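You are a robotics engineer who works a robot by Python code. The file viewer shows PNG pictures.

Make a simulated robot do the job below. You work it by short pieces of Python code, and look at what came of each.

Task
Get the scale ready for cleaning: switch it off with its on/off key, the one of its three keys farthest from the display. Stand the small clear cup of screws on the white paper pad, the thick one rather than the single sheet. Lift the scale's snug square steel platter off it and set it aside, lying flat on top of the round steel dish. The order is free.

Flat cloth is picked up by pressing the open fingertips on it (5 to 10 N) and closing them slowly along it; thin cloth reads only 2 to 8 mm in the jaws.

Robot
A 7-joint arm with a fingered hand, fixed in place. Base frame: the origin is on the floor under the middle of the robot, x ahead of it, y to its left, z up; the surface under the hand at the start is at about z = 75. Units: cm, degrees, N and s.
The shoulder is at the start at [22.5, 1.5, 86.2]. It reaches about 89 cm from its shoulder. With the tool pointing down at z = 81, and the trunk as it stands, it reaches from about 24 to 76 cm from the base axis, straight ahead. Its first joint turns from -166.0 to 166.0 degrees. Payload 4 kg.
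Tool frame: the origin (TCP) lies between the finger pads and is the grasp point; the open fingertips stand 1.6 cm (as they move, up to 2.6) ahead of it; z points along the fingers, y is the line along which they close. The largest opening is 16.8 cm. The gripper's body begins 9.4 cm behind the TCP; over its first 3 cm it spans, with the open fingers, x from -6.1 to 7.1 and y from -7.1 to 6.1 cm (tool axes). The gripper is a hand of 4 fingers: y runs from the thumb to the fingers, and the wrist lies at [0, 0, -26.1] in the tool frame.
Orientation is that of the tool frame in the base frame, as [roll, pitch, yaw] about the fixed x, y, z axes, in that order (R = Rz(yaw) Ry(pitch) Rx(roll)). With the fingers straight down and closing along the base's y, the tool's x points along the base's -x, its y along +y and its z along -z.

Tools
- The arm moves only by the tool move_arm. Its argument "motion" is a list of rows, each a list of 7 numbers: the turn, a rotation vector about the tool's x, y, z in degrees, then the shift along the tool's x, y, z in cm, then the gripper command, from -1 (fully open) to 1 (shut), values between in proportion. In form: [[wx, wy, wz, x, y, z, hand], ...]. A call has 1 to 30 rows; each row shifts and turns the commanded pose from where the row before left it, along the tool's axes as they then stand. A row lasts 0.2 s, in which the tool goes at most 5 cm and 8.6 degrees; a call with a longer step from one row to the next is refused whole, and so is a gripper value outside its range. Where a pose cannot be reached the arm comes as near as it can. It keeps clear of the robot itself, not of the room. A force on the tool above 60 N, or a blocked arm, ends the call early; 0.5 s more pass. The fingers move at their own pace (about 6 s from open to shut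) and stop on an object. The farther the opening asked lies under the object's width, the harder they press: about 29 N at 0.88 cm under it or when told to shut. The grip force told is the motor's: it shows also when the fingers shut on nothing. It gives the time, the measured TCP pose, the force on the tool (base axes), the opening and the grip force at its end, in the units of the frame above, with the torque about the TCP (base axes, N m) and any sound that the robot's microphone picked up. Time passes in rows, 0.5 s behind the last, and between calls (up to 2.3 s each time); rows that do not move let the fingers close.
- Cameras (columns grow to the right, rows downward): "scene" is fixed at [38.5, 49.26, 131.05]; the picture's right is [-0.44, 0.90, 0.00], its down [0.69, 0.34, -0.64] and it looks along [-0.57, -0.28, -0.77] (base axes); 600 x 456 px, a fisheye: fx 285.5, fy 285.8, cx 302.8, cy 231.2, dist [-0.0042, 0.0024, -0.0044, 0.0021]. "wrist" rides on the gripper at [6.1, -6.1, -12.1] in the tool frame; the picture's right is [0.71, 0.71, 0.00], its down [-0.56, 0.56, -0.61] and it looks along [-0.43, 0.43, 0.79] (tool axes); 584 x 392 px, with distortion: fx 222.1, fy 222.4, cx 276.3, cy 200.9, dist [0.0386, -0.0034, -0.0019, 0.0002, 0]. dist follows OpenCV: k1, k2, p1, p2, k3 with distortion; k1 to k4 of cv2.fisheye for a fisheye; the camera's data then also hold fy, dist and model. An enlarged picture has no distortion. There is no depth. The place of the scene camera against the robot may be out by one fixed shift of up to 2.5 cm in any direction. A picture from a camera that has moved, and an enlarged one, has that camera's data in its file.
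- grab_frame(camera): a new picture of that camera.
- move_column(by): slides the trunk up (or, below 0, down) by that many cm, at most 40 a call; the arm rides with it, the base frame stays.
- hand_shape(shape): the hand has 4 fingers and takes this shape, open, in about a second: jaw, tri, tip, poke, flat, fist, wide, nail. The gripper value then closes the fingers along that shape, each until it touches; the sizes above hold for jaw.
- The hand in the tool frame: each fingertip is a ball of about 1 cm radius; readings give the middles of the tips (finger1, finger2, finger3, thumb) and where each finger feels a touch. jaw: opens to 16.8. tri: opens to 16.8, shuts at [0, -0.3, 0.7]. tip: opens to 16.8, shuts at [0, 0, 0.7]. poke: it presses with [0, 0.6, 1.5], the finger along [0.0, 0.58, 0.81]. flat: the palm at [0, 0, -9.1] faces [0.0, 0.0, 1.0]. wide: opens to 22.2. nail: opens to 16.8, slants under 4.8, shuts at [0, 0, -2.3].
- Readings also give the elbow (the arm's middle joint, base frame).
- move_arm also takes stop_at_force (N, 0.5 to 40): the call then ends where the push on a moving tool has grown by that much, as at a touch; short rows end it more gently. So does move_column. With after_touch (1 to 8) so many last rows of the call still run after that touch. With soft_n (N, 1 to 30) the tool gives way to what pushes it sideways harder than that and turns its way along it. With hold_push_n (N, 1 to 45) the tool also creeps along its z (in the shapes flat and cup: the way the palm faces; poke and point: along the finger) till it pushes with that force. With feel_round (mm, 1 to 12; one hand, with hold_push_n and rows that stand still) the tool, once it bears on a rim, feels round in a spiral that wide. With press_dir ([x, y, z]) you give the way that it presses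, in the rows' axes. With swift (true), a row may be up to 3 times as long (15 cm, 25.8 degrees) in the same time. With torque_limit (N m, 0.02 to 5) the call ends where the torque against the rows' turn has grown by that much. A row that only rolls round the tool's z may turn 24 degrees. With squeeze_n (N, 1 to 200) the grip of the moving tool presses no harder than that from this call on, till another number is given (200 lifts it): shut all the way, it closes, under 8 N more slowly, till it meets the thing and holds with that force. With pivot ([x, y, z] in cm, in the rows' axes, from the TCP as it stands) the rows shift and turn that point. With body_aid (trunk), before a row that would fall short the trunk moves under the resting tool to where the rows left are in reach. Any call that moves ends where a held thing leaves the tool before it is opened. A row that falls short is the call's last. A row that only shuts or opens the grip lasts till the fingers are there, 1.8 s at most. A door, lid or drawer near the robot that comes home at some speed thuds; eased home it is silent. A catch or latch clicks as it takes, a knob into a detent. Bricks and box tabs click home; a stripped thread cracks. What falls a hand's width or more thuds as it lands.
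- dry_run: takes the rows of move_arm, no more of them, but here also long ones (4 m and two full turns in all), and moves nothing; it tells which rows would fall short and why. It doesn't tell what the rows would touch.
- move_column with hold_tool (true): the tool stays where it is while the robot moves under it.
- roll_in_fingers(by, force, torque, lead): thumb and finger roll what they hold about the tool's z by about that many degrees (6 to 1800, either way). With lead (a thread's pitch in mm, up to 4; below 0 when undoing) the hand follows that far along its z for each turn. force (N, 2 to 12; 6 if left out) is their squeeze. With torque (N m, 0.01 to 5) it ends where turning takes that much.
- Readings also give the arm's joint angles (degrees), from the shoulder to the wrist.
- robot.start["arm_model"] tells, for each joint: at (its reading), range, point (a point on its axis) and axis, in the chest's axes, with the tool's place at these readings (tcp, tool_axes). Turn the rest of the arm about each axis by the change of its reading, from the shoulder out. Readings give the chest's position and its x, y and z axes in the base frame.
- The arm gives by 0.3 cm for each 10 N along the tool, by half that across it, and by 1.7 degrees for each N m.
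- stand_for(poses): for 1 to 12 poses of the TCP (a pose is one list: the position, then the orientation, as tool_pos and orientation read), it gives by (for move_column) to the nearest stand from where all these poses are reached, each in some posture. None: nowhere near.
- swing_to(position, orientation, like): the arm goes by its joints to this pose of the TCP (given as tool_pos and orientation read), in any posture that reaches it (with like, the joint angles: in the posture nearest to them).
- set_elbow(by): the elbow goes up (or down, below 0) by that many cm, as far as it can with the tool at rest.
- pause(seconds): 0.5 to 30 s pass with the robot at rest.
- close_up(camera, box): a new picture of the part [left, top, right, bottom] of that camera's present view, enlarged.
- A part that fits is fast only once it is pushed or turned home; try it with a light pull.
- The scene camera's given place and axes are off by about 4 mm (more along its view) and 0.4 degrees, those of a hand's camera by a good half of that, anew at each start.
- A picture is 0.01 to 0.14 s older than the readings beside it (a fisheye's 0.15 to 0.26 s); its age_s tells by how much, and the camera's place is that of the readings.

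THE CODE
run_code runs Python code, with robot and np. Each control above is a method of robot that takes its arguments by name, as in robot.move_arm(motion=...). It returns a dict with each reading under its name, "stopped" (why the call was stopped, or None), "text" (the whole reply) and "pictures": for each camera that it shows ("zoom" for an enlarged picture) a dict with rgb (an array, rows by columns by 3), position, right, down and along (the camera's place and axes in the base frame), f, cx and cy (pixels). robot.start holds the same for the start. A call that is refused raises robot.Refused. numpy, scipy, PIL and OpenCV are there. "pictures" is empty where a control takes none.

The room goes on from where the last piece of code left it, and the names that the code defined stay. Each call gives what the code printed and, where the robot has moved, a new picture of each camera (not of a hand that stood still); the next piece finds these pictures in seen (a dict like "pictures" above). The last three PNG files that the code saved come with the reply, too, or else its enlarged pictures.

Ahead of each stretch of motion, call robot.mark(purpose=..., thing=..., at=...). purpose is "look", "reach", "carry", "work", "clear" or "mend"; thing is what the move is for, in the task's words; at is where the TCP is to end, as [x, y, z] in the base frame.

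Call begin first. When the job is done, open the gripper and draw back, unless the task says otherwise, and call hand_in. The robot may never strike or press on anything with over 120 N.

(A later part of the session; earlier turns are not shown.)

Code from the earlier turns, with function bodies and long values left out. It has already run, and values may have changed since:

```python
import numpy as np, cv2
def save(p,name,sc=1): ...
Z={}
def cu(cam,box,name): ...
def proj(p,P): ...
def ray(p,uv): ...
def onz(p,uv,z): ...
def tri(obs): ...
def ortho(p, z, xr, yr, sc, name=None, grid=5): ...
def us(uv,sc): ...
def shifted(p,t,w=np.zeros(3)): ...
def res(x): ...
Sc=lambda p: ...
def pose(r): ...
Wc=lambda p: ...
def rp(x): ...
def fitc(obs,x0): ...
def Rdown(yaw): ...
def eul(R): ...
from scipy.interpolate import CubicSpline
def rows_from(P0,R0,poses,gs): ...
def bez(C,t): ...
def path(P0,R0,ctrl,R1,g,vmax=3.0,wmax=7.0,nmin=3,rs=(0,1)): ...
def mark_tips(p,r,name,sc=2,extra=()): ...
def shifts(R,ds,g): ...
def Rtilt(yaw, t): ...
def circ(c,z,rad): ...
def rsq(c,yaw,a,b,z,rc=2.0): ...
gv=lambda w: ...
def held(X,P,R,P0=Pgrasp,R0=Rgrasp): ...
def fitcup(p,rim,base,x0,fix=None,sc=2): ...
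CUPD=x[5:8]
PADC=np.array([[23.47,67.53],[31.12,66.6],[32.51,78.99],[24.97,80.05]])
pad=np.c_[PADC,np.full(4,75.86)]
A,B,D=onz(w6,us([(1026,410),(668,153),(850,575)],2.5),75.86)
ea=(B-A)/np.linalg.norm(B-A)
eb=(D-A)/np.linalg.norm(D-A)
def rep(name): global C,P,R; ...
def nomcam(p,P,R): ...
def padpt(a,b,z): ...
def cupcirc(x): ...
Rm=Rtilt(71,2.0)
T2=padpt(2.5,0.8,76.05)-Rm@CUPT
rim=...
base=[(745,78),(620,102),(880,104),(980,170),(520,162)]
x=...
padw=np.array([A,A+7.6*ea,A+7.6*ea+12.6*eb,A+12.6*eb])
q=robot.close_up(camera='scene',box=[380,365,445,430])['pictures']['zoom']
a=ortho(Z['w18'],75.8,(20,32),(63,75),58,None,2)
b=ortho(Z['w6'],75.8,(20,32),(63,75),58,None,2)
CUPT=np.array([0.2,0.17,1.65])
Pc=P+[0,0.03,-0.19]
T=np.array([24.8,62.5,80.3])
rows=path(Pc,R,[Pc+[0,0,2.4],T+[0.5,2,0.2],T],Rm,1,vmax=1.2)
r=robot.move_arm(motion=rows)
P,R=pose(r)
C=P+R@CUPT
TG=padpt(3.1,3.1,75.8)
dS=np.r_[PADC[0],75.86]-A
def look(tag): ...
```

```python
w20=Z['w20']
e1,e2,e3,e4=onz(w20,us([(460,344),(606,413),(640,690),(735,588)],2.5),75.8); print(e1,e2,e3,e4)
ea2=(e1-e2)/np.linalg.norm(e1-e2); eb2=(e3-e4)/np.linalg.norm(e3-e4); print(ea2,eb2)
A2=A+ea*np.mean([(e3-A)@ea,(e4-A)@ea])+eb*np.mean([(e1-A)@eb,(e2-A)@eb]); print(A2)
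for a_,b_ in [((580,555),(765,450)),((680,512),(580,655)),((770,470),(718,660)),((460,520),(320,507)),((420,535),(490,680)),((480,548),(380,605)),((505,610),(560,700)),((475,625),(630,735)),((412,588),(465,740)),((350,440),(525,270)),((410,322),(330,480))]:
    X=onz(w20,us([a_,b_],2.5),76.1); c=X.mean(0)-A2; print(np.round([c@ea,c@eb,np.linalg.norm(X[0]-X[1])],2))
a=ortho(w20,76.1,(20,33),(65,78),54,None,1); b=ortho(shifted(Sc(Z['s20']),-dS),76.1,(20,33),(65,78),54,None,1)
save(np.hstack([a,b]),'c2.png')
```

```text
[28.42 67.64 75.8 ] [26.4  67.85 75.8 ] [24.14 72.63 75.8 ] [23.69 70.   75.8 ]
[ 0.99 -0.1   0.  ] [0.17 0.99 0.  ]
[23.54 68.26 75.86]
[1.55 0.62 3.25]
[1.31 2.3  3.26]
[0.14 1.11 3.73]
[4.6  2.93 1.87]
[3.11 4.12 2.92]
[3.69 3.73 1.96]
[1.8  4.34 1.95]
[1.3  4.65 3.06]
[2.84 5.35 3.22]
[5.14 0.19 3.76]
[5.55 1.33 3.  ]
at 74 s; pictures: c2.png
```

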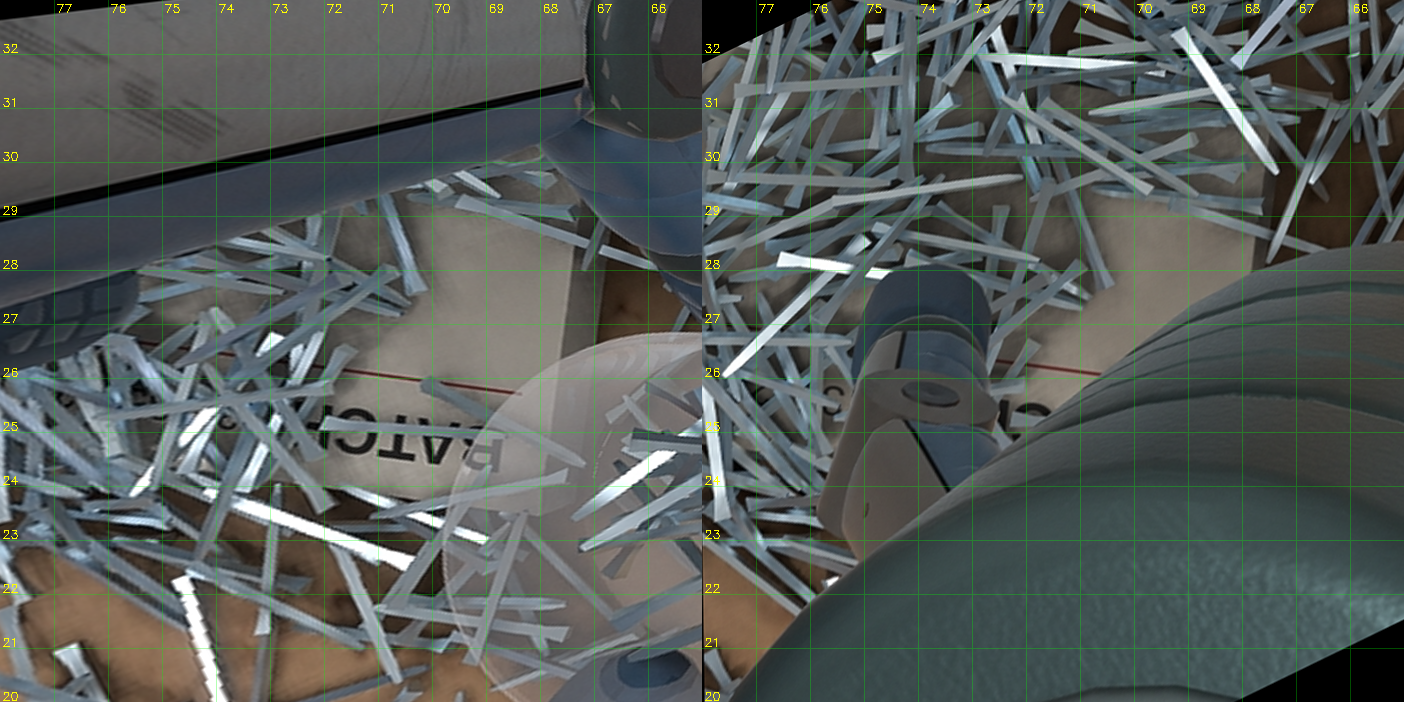

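```python
A=A2.copy(); padw=np.array([A,A+7.6*ea,A+7.6*ea+12.6*eb,A+12.6*eb]); padw[:,2]=75.8
Rb=Rtilt(71,-6); f3=np.array([-9.78,-0.01,0.53]); zf=76.9
ab=np.array([(3.3,1.4),(2.3,1.1),(1.9,2.3),(2.2,3.5),(3.2,3.6),(4.3,3.2),(4.8,1.9),(5.5,2.3),(5.0,4.1),(3.2,4.9),(1.5,4.4),(0.8,2.5),(0.9,0.9)])
sL=np.r_[0,np.cumsum(np.linalg.norm(np.diff(ab,axis=0),axis=1))]; cs=CubicSpline(sL,ab,bc_type='natural')
T0=padpt(*ab[0],zf)-Rb@f3
rowsA=path(P,R,[T0+[0,0,1.8],T0],Rb,1,vmax=0.5,wmax=2)
ps=[(padpt(*cs(t),zf)-Rb@f3,Rb) for t in np.linspace(0,sL[-1],31)[1:]]
print(len(rowsA),sL[-1],robot.dry_run(motion=rowsA+rows_from(T0,Rb,ps[1::2],[1]*15))['text'])
robot.mark(purpose='mend',thing='the white paper pad, where loose screws lie in the way of the cup',at=[float(v) for v in ps[-1][0]])
r=robot.move_arm(motion=rowsA,stop_at_force=4); print(r['text'])
P,R=pose(r); print('finger',P+R@np.array(r['fingertips'][2]),padpt(*ab[0],zf))
if not r['stopped']:
    r=robot.move_arm(motion=rows_from(T0,Rb,ps,[1]*30),stop_at_force=8); print(r['text'])
    P,R=pose(r); print('finger',P+R@np.array(r['fingertips'][2]),padpt(*ab[-1],zf))
TG=padpt(3.0,2.8,75.8)
look('21')
```

```text
11 17.158293429948916 every row is in reach
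fingertips at the last pose, as now bent (base frame): [[18.3, 50.5, 78.9], [18.3, 60.8, 77.8], [24.6, 68.9, 76.9], [24.6, 58.6, 77.8]]
clock: 76.3
tool_pos: [23.91, 59.98, 78.56]
orientation: [179.9, -5.7, -108.8]
ft_force: [-0.5, 0.1, -0.1]
wrist_torque: [0.02, 0.02, -0.03]
gripper_width: 5.0
finger_force: 8.7
shape: tip
fingertips: [[9.83, -0.01, 0.57], [-0.07, 3.19, 0.68], [-9.78, -0.01, 0.53], [0.04, -3.32, 0.61]]
touch: [-, [0.12, 2.65, 0.63], -, [0.01, -2.54, 0.46]]
joint angles: [-57.0, -13.6, 61.5, 34.2, -68.2, 89.9, -22.5]
elbow: [23.11, 37.26, 102.96]
joints allow a turn about the tool's z of: [250.0, -150.0]
trunk travel left (down, up): [-42.2, 16.8]
chest position: [-0.0, -0.0, 93.84]
chest axes: [[1.0, 0.0, -0.0001], [0.0, 1.0, -0.0002], [0.0001, 0.0002, 1.0]]
finger [27.04 69.14 77.06] [26.99 69.24 76.9 ]
clock: 84.0
tool_pos: [21.52, 59.94, 78.3]
orientation: [179.7, -5.7, -108.8]
ft_force: [-0.9, 0.3, -0.5]
wrist_torque: [0.07, 0.0, 0.01]
gripper_width: 5.0
finger_force: 8.8
shape: tip
fingertips: [[9.83, -0.01, 0.57], [-0.07, 3.19, 0.68], [-9.78, -0.01, 0.53], [0.04, -3.32, 0.61]]
touch: [-, [0.06, 2.66, 0.55], -, [-0.03, -2.55, 0.48]]
joint angles: [-52.8, -21.7, 61.2, 34.7, -67.5, 89.3, -19.2]
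elbow: [22.85, 37.01, 103.1]
joints allow a turn about the tool's z of: [250.0, -160.0]
trunk travel left (down, up): [-42.2, 16.8]
chest position: [-0.01, -0.0, 93.84]
chest axes: [[1.0, 0.0, 0.0], [0.0, 1.0, -0.0002], [0.0, 0.0002, 1.0]]
finger [24.65 69.1  76.8 ] [24.55 69.04 76.9 ]
at 85 s; pictures: scene, wrist, w21.png, s21.png
```

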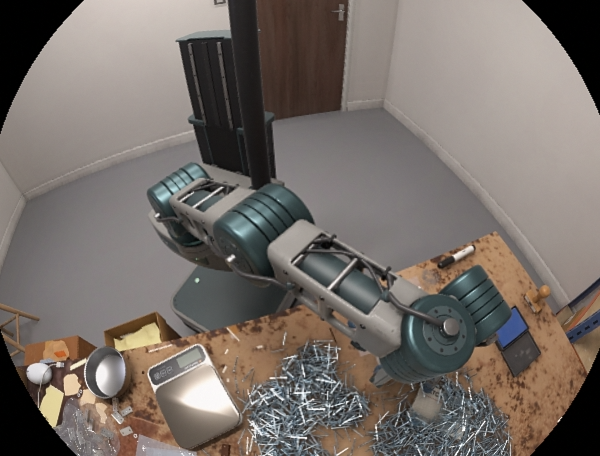

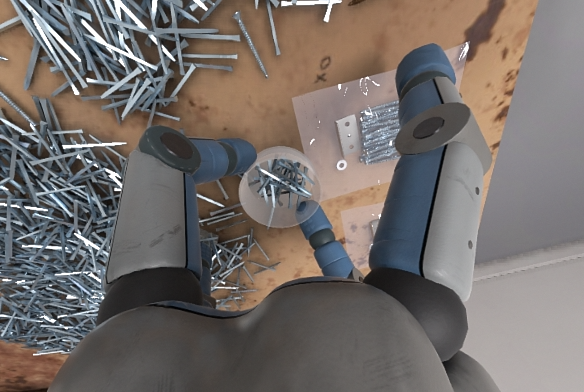

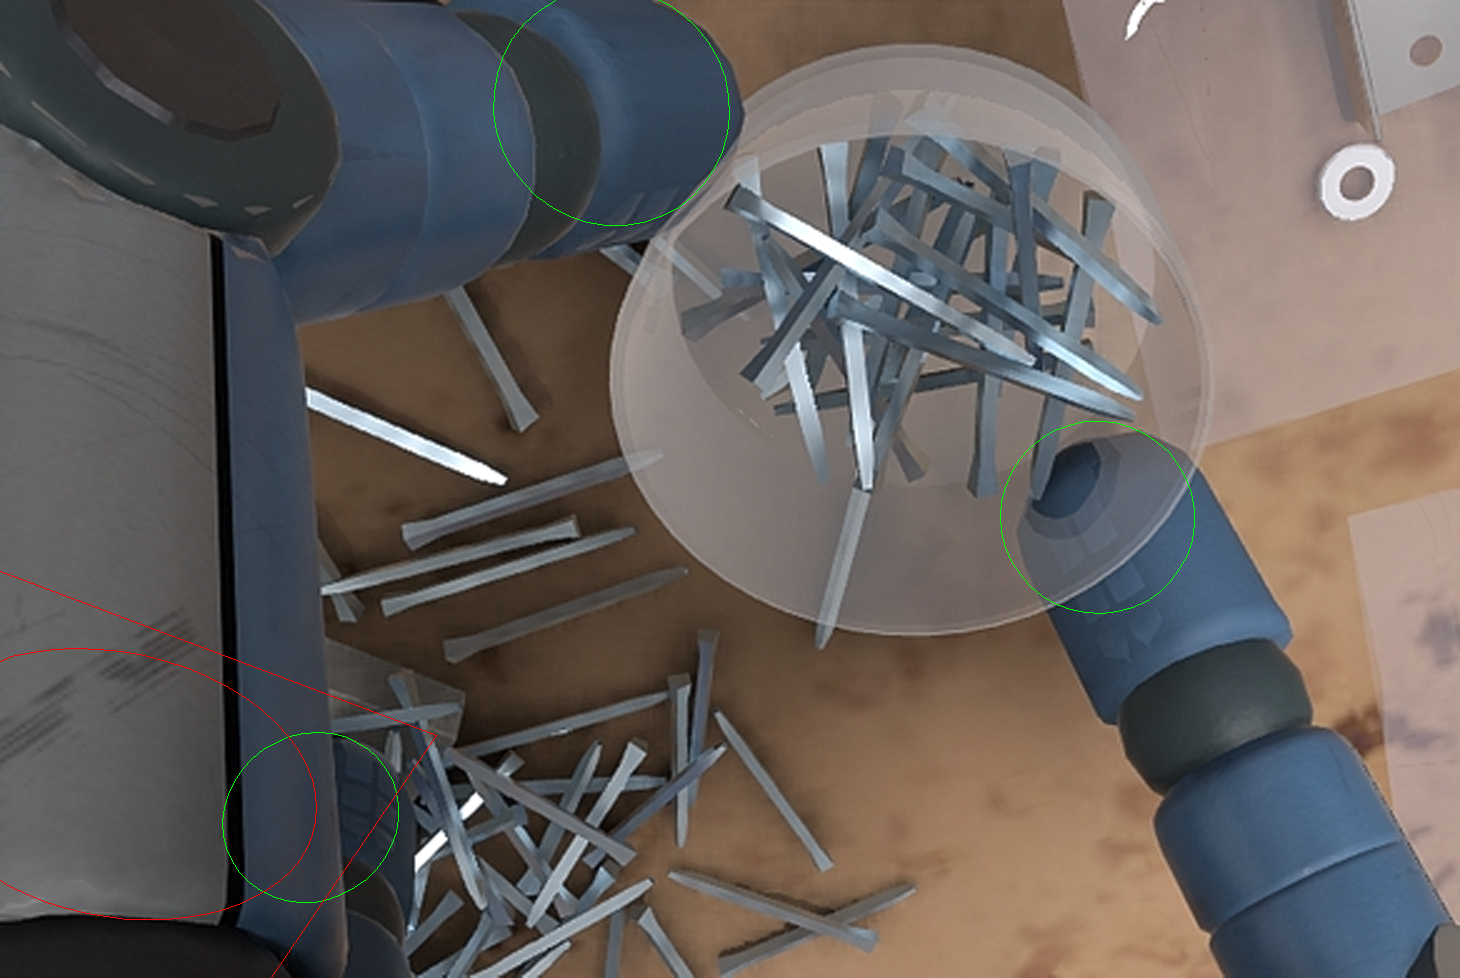

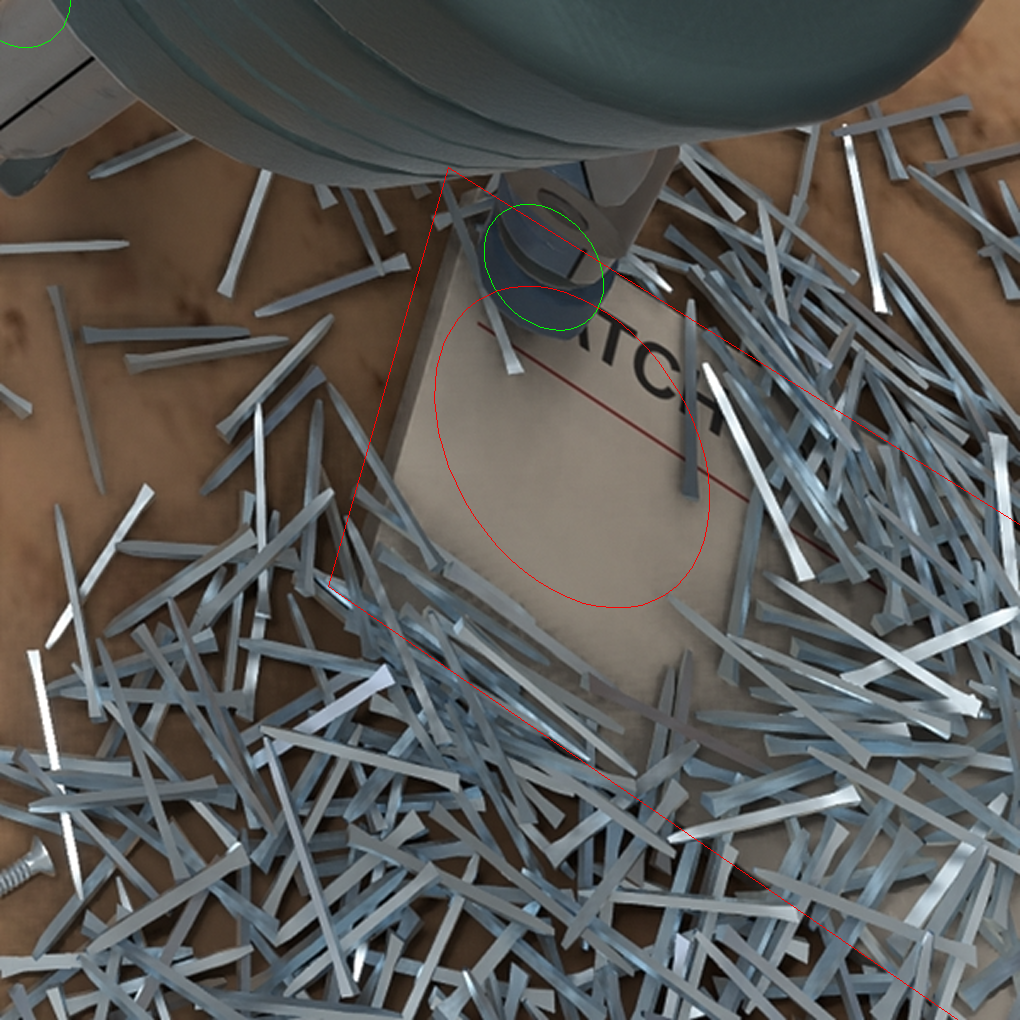

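```python
s21=shifted(Sc(Z['s21']),-dS)
e1,e2=onz(s21,us([(448,300),(400,470)],1.7),75.8); print('edge',(e1-A)@ea,(e1-A)@eb,(e2-A)@ea,(e2-A)@eb)
segs=[((690,302),(691,495)),((707,365),(806,578)),((755,500),(733,680)),((668,595),(868,760)),((445,570),(610,690)),((585,680),(770,770)),((688,652),(678,780)),((670,668),(650,800)),((328,385),(440,565)),((447,190),(516,372)),((385,555),(548,660))]
S_=[]
for a_,b_ in segs:
    X=onz(s21,us([a_,b_],1.7),76.1)-A; ab_=np.stack([X@ea,X@eb],1); S_.append(ab_); print(ab_.ravel(),ab_.mean(0))
pts=np.vstack([np.linspace(s_[0],s_[1],20) for s_ in S_])
for a_ in (3.0,3.4,3.8,4.2):
    print(a_,[round(float(np.linalg.norm(pts-[a_,b_],axis=1).min()),2) for b_ in (2.6,2.9,3.2,3.5)],[round(float(np.linalg.norm(pts[20:]-[a_,b_],axis=1).min()),2) for b_ in (2.6,2.9,3.2,3.5)])
```

```text
edge 2.0588277969990805 0.2934705456112459 5.181050142600988 0.3211816073696961
[-0.33  4.06  2.72  4.77] [1.19 4.41]
[0.52 4.56 2.84 6.77] [1.68 5.66]
[2.16 5.76 5.03 6.  ] [3.59 5.88]
[4.44 4.77 4.87 8.18] [4.65 6.47]
[6.26 1.35 6.34 4.24] [6.3  2.79]
[6.44 3.84 5.93 6.8 ] [6.18 5.32]
[5.06 5.25 6.93 5.51] [5.99 5.38]
[5.46 5.04 7.46 5.17] [6.46 5.11]
[ 4.71 -1.27  6.23  1.25] [ 5.47 -0.01]
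[ 0.35 -0.33  2.59  1.6 ] [1.47 0.63]
[6.63 0.38 6.52 3.22] [6.58 1.8 ]
3.0 [1.08, 1.36, 1.59, 1.3] [1.08, 1.36, 1.65, 1.91]
3.4 [1.29, 1.53, 1.71, 1.44] [1.29, 1.53, 1.79, 1.64]
3.8 [1.57, 1.78, 1.69, 1.42] [1.57, 1.78, 1.69, 1.42]
4.2 [1.9, 1.88, 1.58, 1.29] [1.9, 1.88, 1.58, 1.29]
at 85 s; pictures: none, as the robot has not moved
```

```python
ab=np.array([(0.9,0.9),(2.0,0.6),(2.9,0.8),(2.9,2.4),(2.4,3.9),(1.7,5.2),(2.4,5.8),(3.5,5.9),(5.0,5.6),(6.2,5.1),(6.3,3.6)])
sL=np.r_[0,np.cumsum(np.linalg.norm(np.diff(ab,axis=0),axis=1))]; cs=CubicSpline(sL,ab,bc_type='natural')
T0=padpt(*ab[0],zf)-Rb@f3
ps=[(padpt(*cs(t),zf+0.04)-Rb@f3,Rb) for t in np.linspace(0,sL[-1],29)[1:]]
robot.mark(purpose='mend',thing='the white paper pad, where loose screws lie in the way of the cup',at=[float(v) for v in ps[-1][0]])
r=robot.move_arm(motion=rows_from(T0,Rb,ps,[1]*28),stop_at_force=8); print(r['text'])
P,R=pose(r); print('finger',P+R@np.array(r['fingertips'][2]),padpt(*ab[-1],zf))
TG=padpt(3.6,3.5,75.8)
look('22')
```

```text
clock: 91.3
tool_pos: [27.22, 61.86, 78.53]
orientation: [179.9, -5.6, -109.0]
ft_force: [0.6, 0.9, 0.1]
wrist_torque: [0.11, 0.01, 0.0]
gripper_width: 5.0
finger_force: 8.9
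shape: tip
fingertips: [[9.83, -0.01, 0.57], [-0.07, 3.19, 0.68], [-9.8, -0.02, 0.41], [0.04, -3.32, 0.61]]
touch: [-, [-0.03, 2.56, 0.62], -, [0.02, -2.57, 0.47]]
joint angles: [-64.2, -8.8, 51.5, 51.4, -2.3, 82.6, -85.9]
elbow: [19.59, 36.65, 107.2]
joints allow a turn about the tool's z of: [300.0, -120.0]
trunk travel left (down, up): [-42.2, 16.8]
chest position: [-0.01, 0.01, 93.85]
chest axes: [[1.0, -0.0001, 0.0], [0.0001, 1.0, -0.0003], [0.0, 0.0003, 1.0]]
finger [30.4  71.04 77.17] [30.26 71.05 76.9 ]
at 92 s; pictures: scene, wrist, w22.png, s22.png
```

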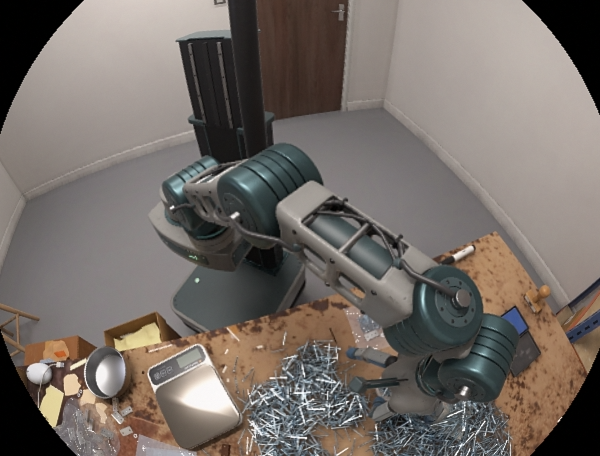

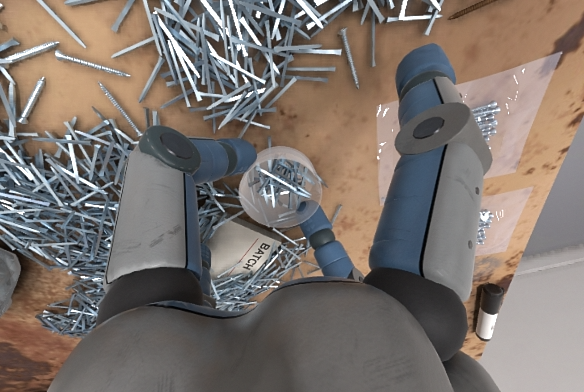

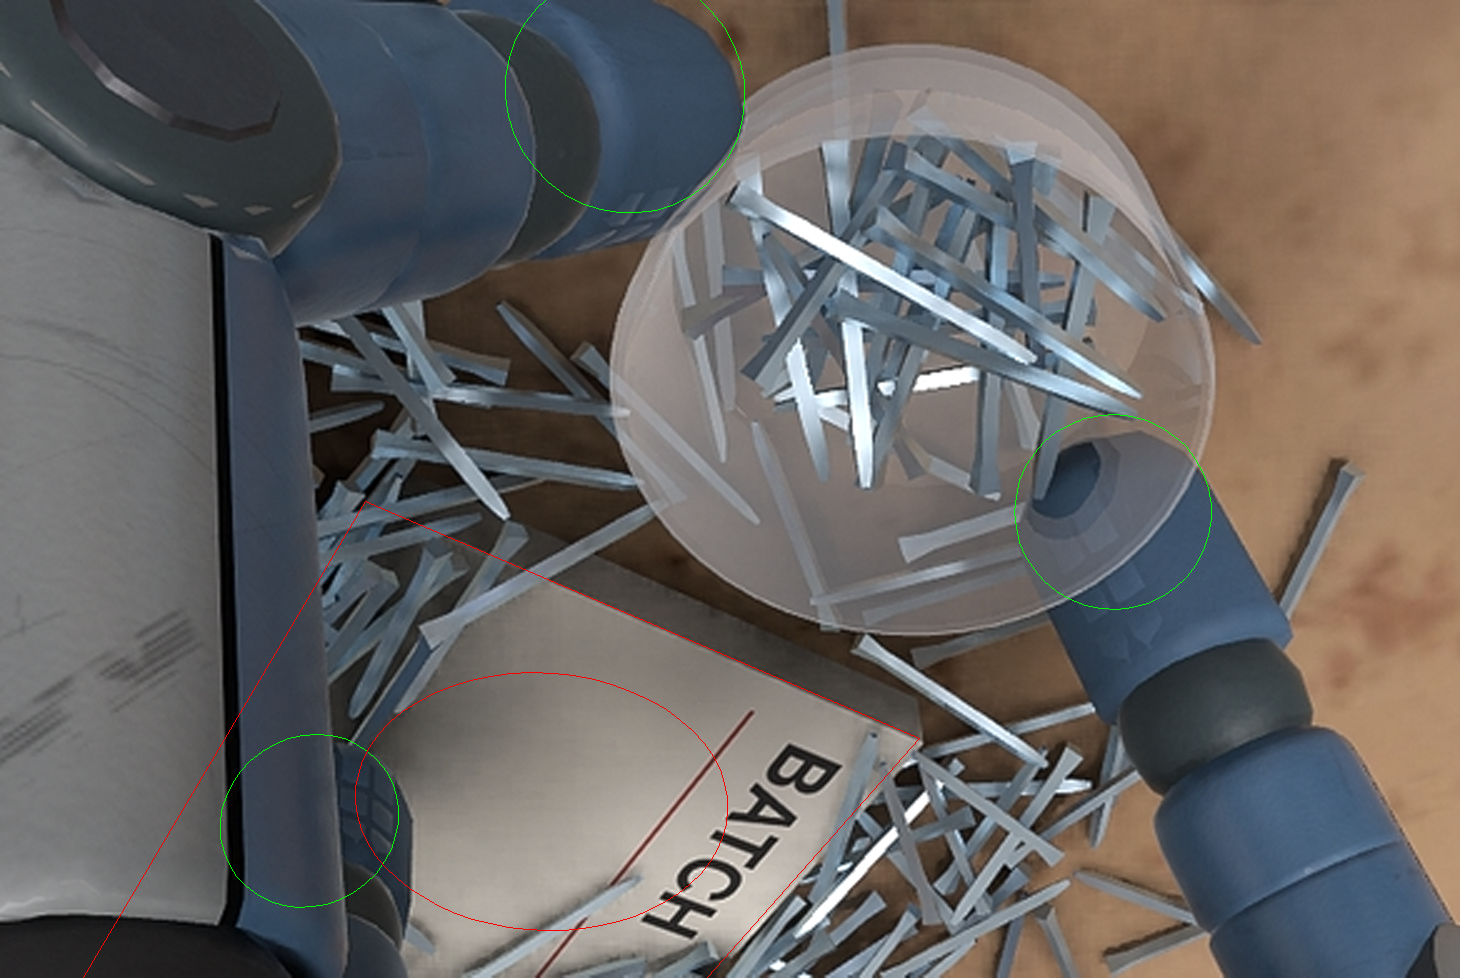

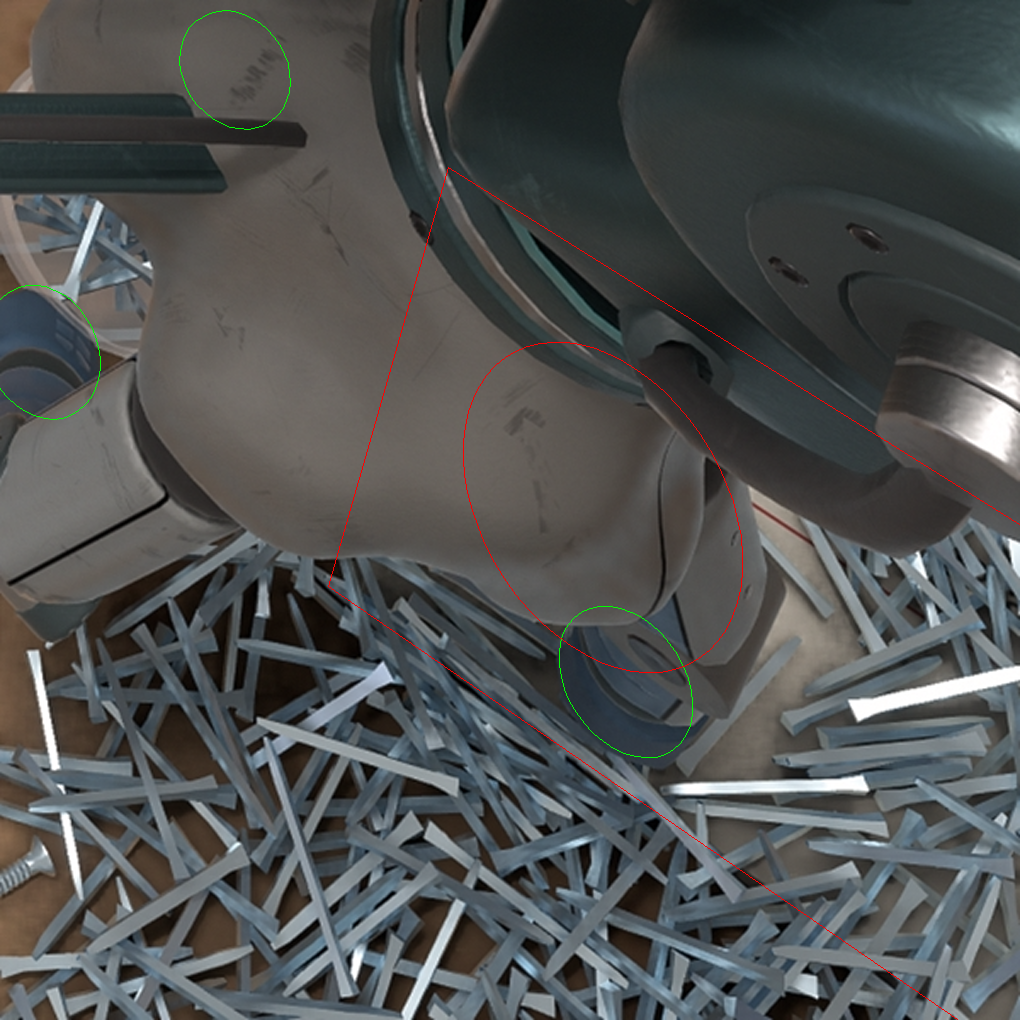

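```python
q=robot.close_up(camera='wrist',box=[195,205,305,310])['pictures']['zoom']; Z['w23']=q
TG=padpt(3.3,2.75,75.8)
mark_tips(q,r,'w23.png',2.2,[padw,circ(TG,75.8,2.41)])
robot.mark(purpose='carry',thing='the small clear cup of screws',at=[float(TG[0])+0.2,float(TG[1]),77.5])
r=robot.move_column(by=3.0); print(r['text'])
P,R=pose(r)
for t in (4,4.5,5,5.5,6):
    Rs=Rtilt(73,t); T2=TG+[0,0,1.0]-Rs@CUPT
    rows=path(P,R,[T2+[0,-1,3],T2+[0,0,1.5],T2],Rs,1,vmax=1.3,rs=(0,0.7))+shifts(Rs,[[0,0,-0.25]]*4,1)
    print(t,len(rows),robot.dry_run(motion=rows)['text'])
q=robot.close_up(camera='wrist',box=[190,165,300,270])['pictures']['zoom']; Z['w24']=q
mark_tips(q,r,'w24.png',2.2,[padw,circ(TG,75.8,2.41)])
```

```text
clock: 95.8
tool_pos: [27.17, 61.92, 81.43]
orientation: [179.8, -5.7, -108.9]
ft_force: [0.0, 0.3, 0.0]
wrist_torque: [-0.02, 0.02, -0.03]
gripper_width: 5.0
finger_force: 8.1
shape: tip
fingertips: [[9.83, -0.01, 0.57], [-0.07, 3.19, 0.68], [-9.78, -0.04, 0.48], [0.04, -3.32, 0.61]]
touch: [-, [-0.01, 2.63, 0.59], -, [-0.02, -2.66, 0.54]]
joint angles: [-64.2, -8.7, 51.7, 51.0, -2.4, 83.0, -85.8]
elbow: [19.69, 36.88, 109.84]
trunk travel left (down, up): [-45.2, 13.8]
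chest position: [-0.08, 0.02, 96.79]
chest axes: [[1.0, 0.0, 0.0], [0.0, 1.0, -0.0004], [0.0, 0.0004, 1.0]]
4 16 would fall short: row 9, 10 (row 9: the arm can't take that pose from this posture; short by 0.3 cm and 0.0 degrees; the last pose is in reach with the trunk moved by 5.0 cm; with body_aid the robot looks for a place from which the rows are in reach)
fingertips at the last pose, as now bent (base frame): [[24.5, 61.2, 76.3], [24.2, 71.5, 76.9], [30.2, 79.9, 77.7], [30.5, 69.6, 76.9]]
4.5 16 would fall short: row 10 (row 10: the arm can't take that pose from this posture; short by 0.5 cm and 0.0 degrees; the last pose is in reach with the trunk moved by 5.0 cm; with body_aid the robot looks for a place from which the rows are in reach)
fingertips at the last pose, as now bent (base frame): [[24.5, 61.2, 76.3], [24.2, 71.5, 76.9], [30.2, 79.9, 77.7], [30.5, 69.6, 76.9]]
5 15 every row is in reach
fingertips at the last pose, as now bent (base frame): [[24.5, 61.2, 76.2], [24.2, 71.6, 76.9], [30.2, 79.9, 77.8], [30.5, 69.6, 76.9]]
5.5 15 every row is in reach
fingertips at the last pose, as now bent (base frame): [[24.5, 61.2, 76.1], [24.2, 71.5, 76.9], [30.2, 79.9, 77.9], [30.5, 69.6, 76.9]]
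6 15 every row is in reach
fingertips at the last pose, as now bent (base frame): [[24.5, 61.2, 76.0], [24.2, 71.5, 76.9], [30.2, 79.9, 78.0], [30.5, 69.6, 76.9]]
at 96 s; pictures: scene, wrist, w23.png, w24.png
```

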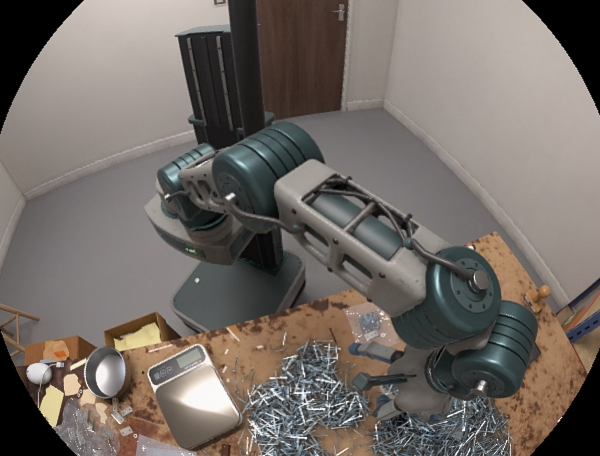

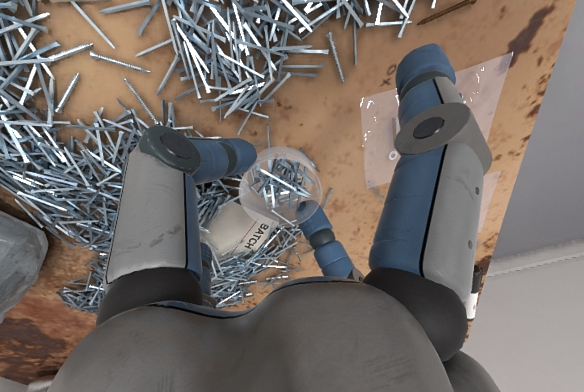

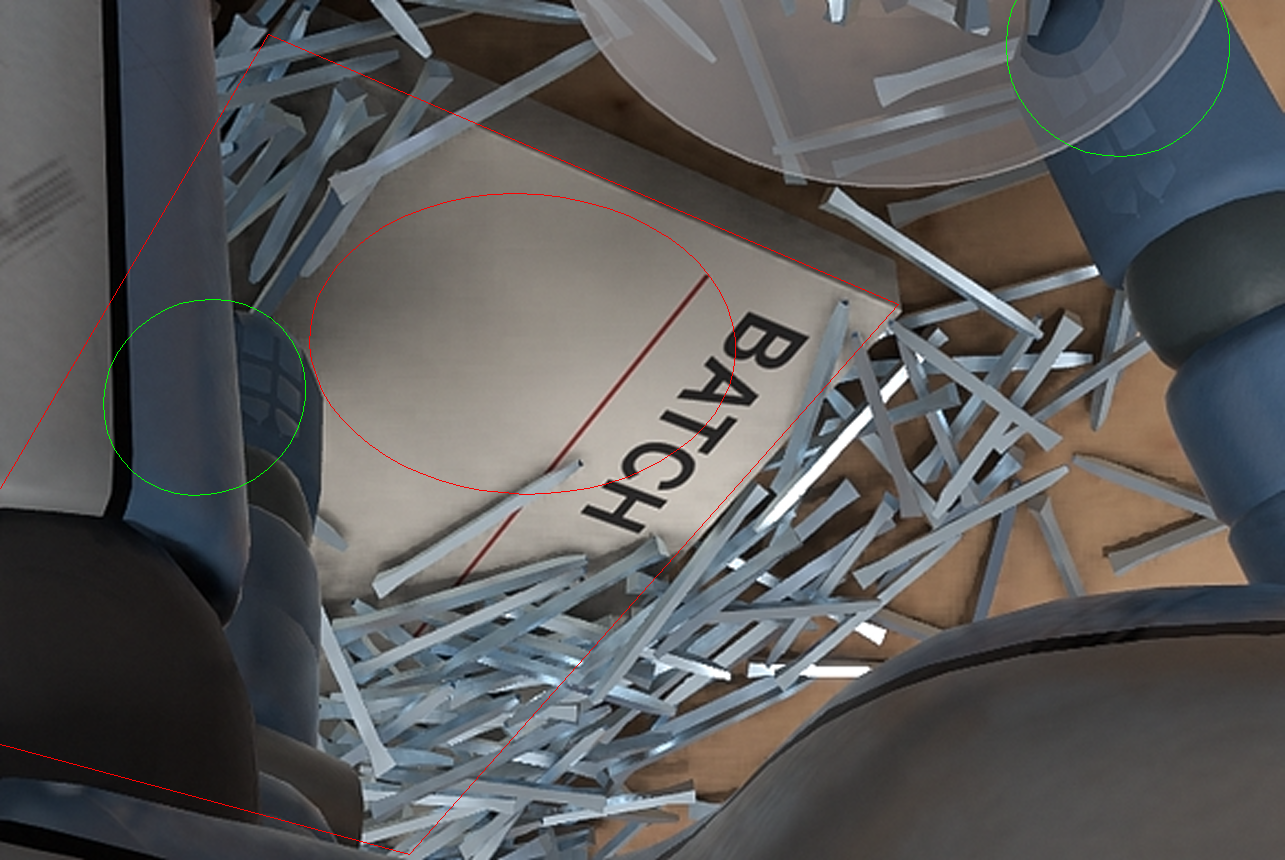

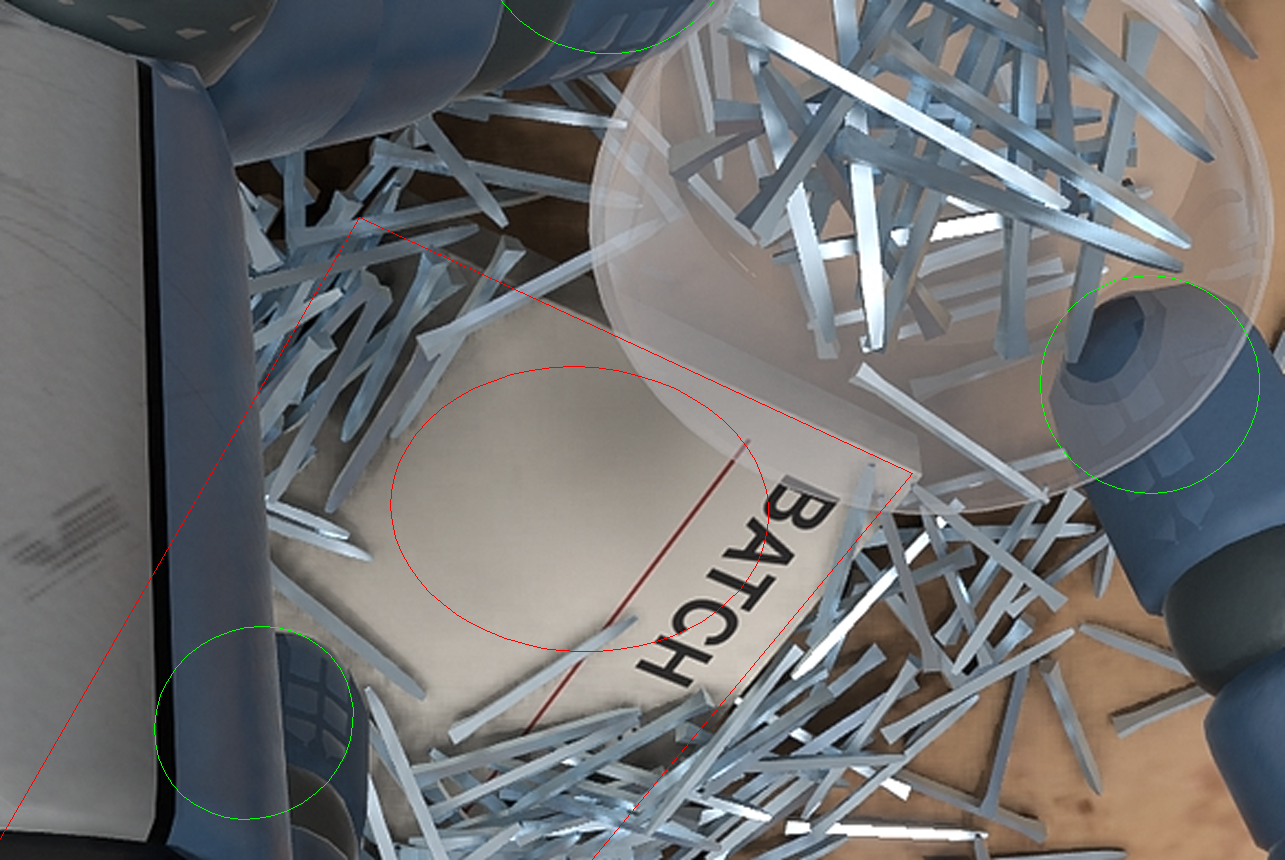

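```python
Rs=Rtilt(73,5); T2=padpt(3.3,2.45,77.0)-Rs@CUPT
rows=path(P,R,[T2+[0,-1,3],T2+[0,0,1.5],T2],Rs,1,vmax=1.2,rs=(0,0.7))
r=robot.move_arm(motion=rows); print(r['text']); print(T2)
P,R=pose(r)
if not r['stopped'] and abs(r['ft_force'][2])<3:
    T3=padpt(3.3,2.5,75.95)-Rs@CUPT
    r=robot.move_arm(motion=shifts(R,[(T3-P)/8]*8,1),stop_at_force=5); print(r['text']); print(T3)
rep('w25')
q=robot.close_up(camera='wrist',box=[225,138,335,238])['pictures']['zoom']; Z['w26']=q; save(q,'w26.png',2.5)
q=robot.close_up(camera='scene',box=[385,370,450,435])['pictures']['zoom']; Z['s26']=q; save(q,'s26.png',1.7)
```

```text
clock: 99.0
tool_pos: [27.37, 70.26, 78.61]
orientation: [-180.0, 5.1, -107.2]
ft_force: [0.1, -0.3, -0.3]
wrist_torque: [-0.02, 0.01, -0.03]
gripper_width: 5.0
finger_force: 9.6
shape: tip
fingertips: [[9.83, -0.01, 0.57], [-0.07, 3.19, 0.68], [-9.78, -0.04, 0.48], [0.04, -3.32, 0.61]]
touch: [-, [0.04, 2.61, 0.62], -, [0.04, -2.59, 0.56]]
joint angles: [-70.1, -4.1, 69.2, 24.3, 1.2, 81.5, -89.8]
elbow: [18.5, 40.42, 102.78]
joints allow a turn about the tool's z of: [270.0, -90.0]
trunk travel left (down, up): [-45.2, 13.8]
chest position: [-0.08, 0.01, 96.78]
chest axes: [[1.0, 0.0, 0.0], [0.0, 1.0, -0.0003], [0.0, 0.0003, 1.0]]
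[27.31 70.29 78.66]
clock: 100.9
tool_pos: [27.31, 70.33, 77.92]
orientation: [-180.0, 5.2, -107.2]
ft_force: [-0.3, -0.8, 3.8]
wrist_torque: [0.02, -0.08, -0.01]
gripper_width: 5.03
finger_force: 9.1
shape: tip
fingertips: [[9.83, -0.01, 0.57], [-0.07, 3.19, 0.68], [-9.78, -0.04, 0.48], [0.04, -3.32, 0.61]]
touch: [-, [-0.02, 2.6, 0.53], -, [-0.02, -2.62, 0.59]]
joint angles: [-69.7, -4.7, 69.1, 25.8, 1.6, 79.9, -90.0]
elbow: [18.73, 40.32, 103.06]
joints allow a turn about the tool's z of: [270.0, -90.0]
trunk travel left (down, up): [-45.2, 13.8]
chest position: [-0.09, -0.02, 96.79]
chest axes: [[1.0, 0.0, 0.0001], [0.0, 1.0, 0.0], [-0.0001, 0.0, 1.0]]
[27.32 70.34 77.61]
[array([24.44, 61.02, 76.46]), array([24.3 , 71.4 , 77.25]), array([30.24, 79.66, 78.33]), array([30.49, 69.36, 77.31])]
cup [27.13 70.33 76.26]
at 102 s; pictures: scene, wrist, w25.png, w26.png, s26.png
```

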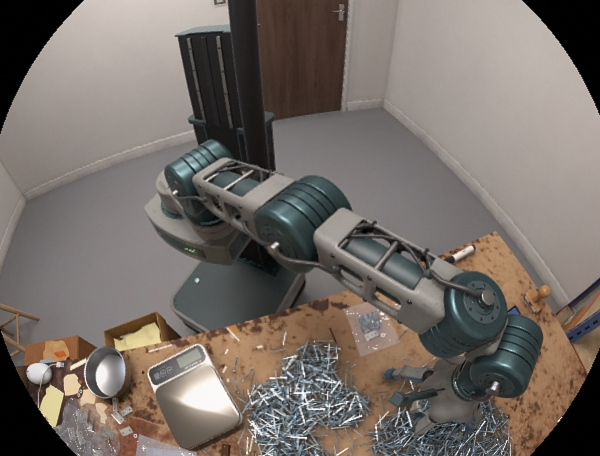

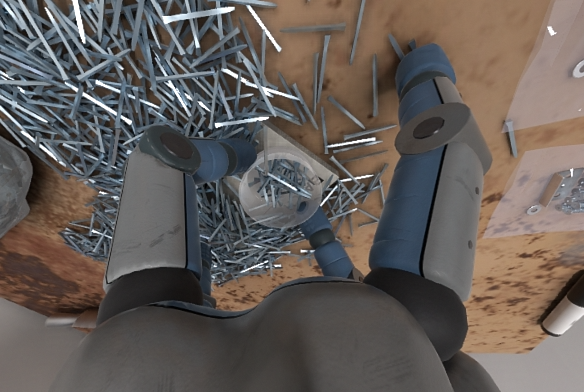

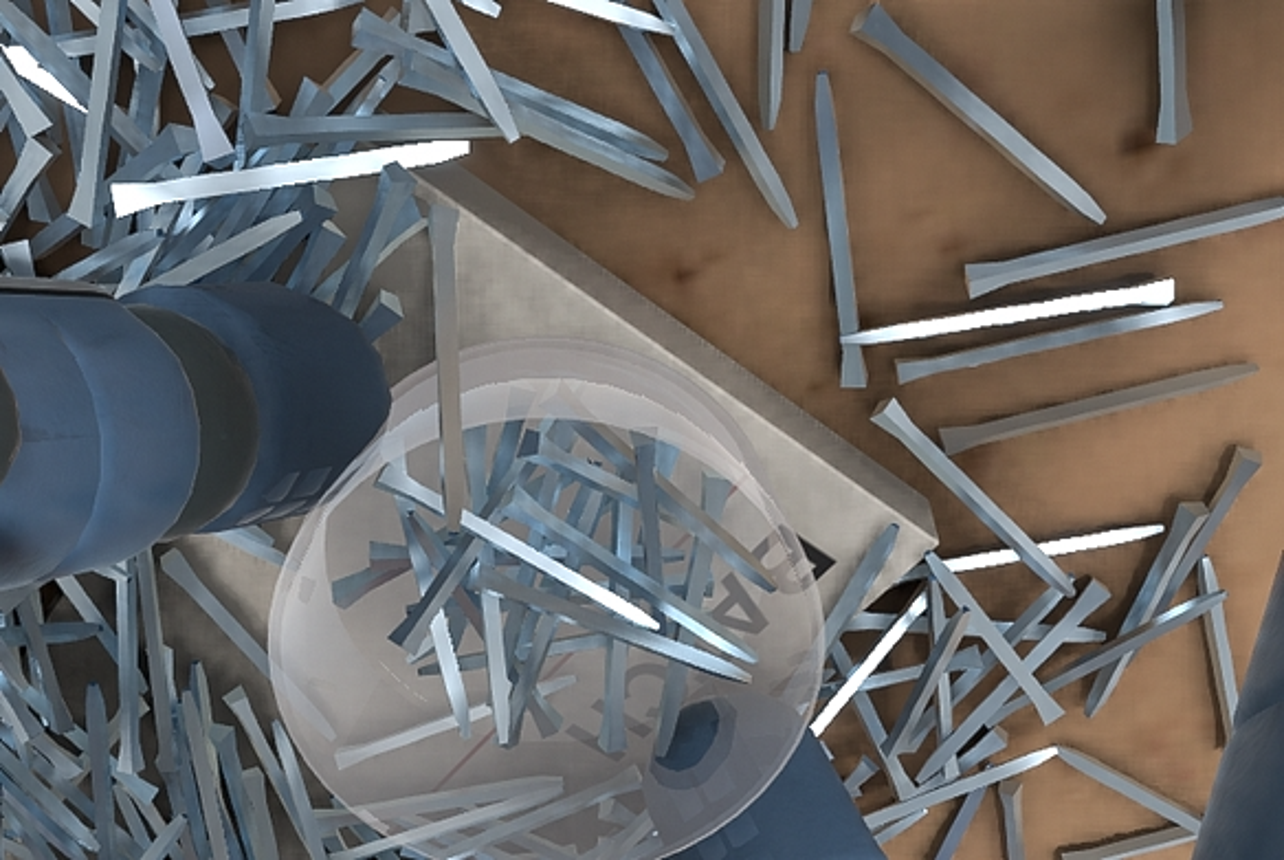

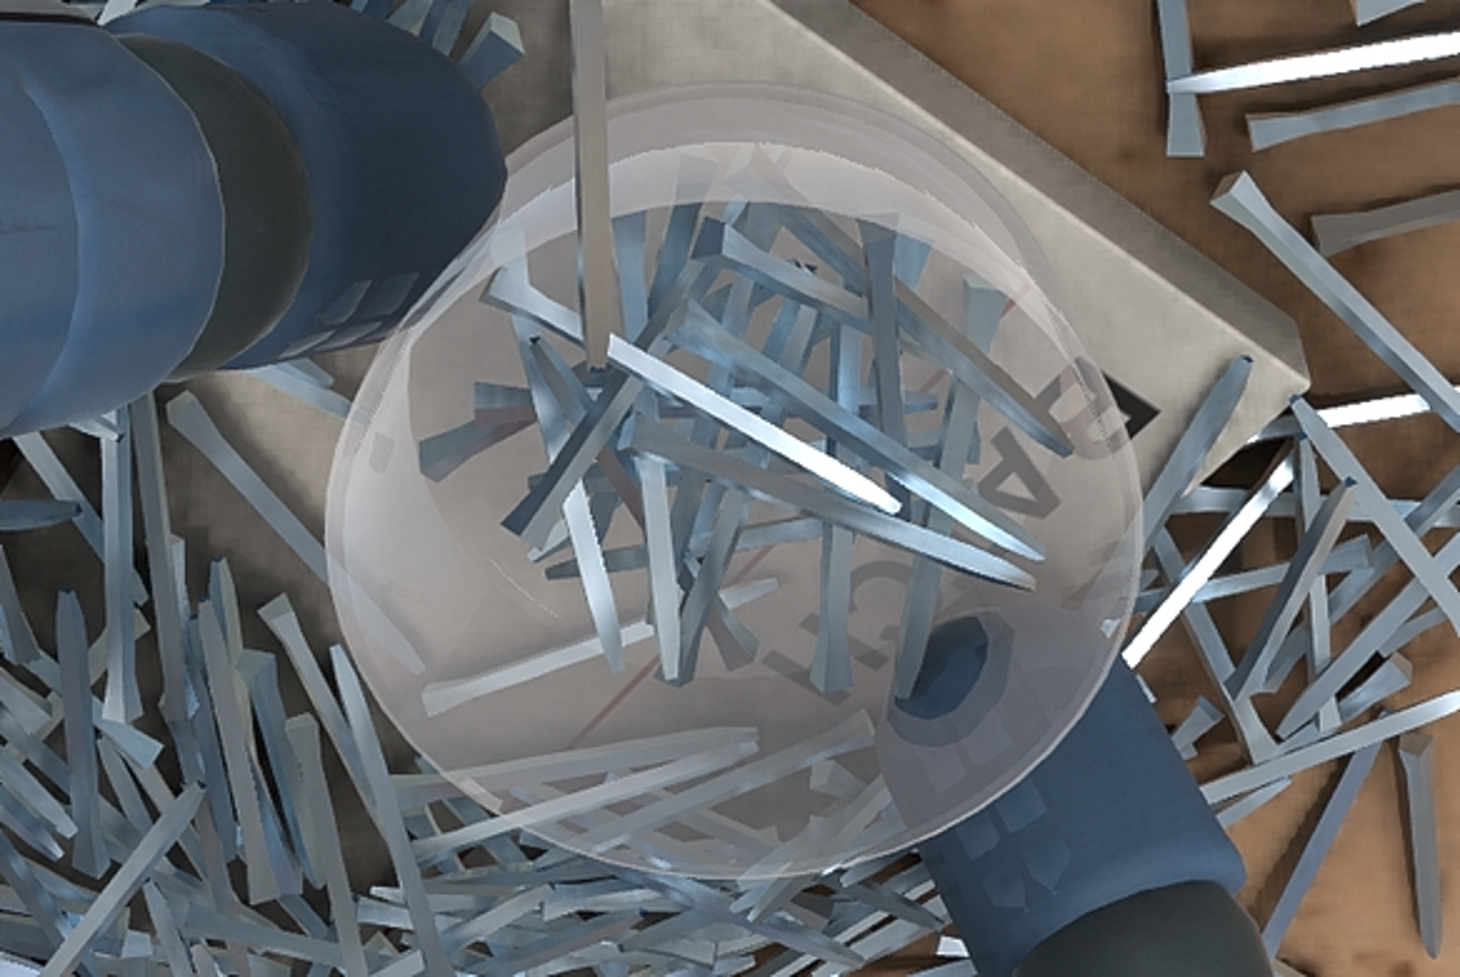

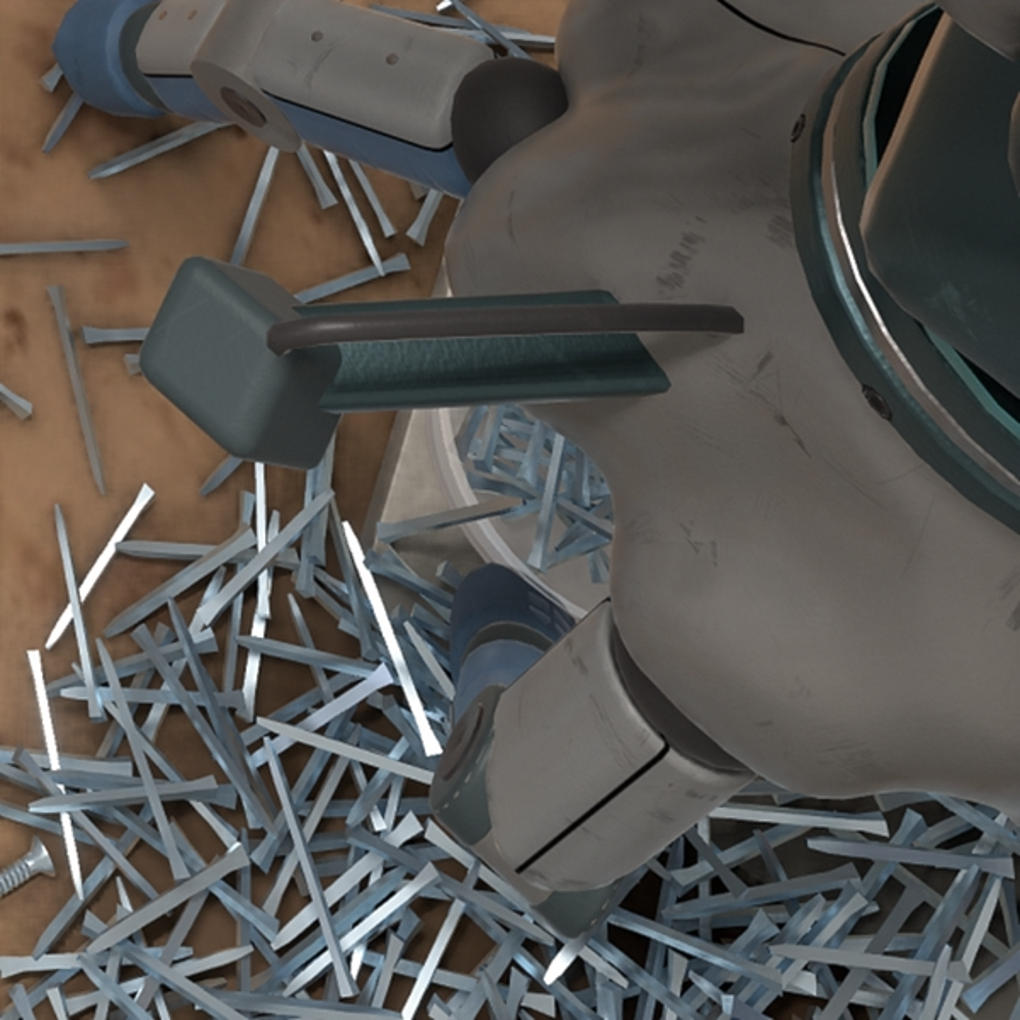

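```python
w26=Z['w26']
rim=[(325,530),(1143,560),(740,199),(720,879),(560,238),(920,240),(425,757),(1020,778),(385,370),(1092,390),(560,846),(880,858)]
base=[(750,83),(620,107),(880,108),(980,174),(520,167)]
x,e=fitcup(w26,rim,base,[*C,0,0],CUPD,2.5); print(x,e,R.T@(x[:3]-P))
pc=onz(w26,us([(1309,387),(775,0)],2.5),75.8); print(pc, (pc-A)@ea,(pc-A)@eb)
Ac=pc[0]
print('cup ab',(x[:3]-Ac)@ea,(x[:3]-Ac)@eb)
X=onz(w26,us([(778,585),(425,700),(425,668),(175,405),(390,450)],2.5),75.95); print('rods',np.c_[(X-Ac)@ea,(X-Ac)@eb],np.linalg.norm(X[:,:2]-x[:2],axis=1))
s26=shifted(Sc(Z['s26']),-dS)
print(tri([(Z['w25'],us((444,210),2.2)),(s26,us((380,535),1.7))]),tri([(Z['w25'],us((453,538),2.2)),(s26,us((527,503),1.7))]))
mark_tips(w26,r,'w26m.png',2.5,cupcirc(x)+[circ(x,75.8,2.41)])
```

```text
[27.1  70.37 76.12  6.08  1.18] [ 1.08  0.29  1.18  0.45 -1.22  0.37  0.28 -2.26 -0.91 -1.44  0.99  0.03
  0.76 -0.78  1.69  1.09 -2.04] [0.19 0.22 1.79]
[[23.38 68.37 75.8 ]
 [28.32 67.65 75.8 ]] [-0.17  4.83] [0.08 0.02]
cup ab 3.443229361345174 2.4733766634617327
rods [[2.03 3.9 ]
 [3.65 6.84]
 [3.84 6.51]
 [6.78 5.34]
 [5.23 4.68]] [2.02 4.37 4.06 4.38 2.83]
(array([29.67, 68.03, 74.83]), [0.00012167387723876391, 0.00012167387723658357]) (array([28.7 , 69.13, 78.48]), [0.07440161086623487, 0.07440161086622987])
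at 102 s; pictures: w26m.png
```

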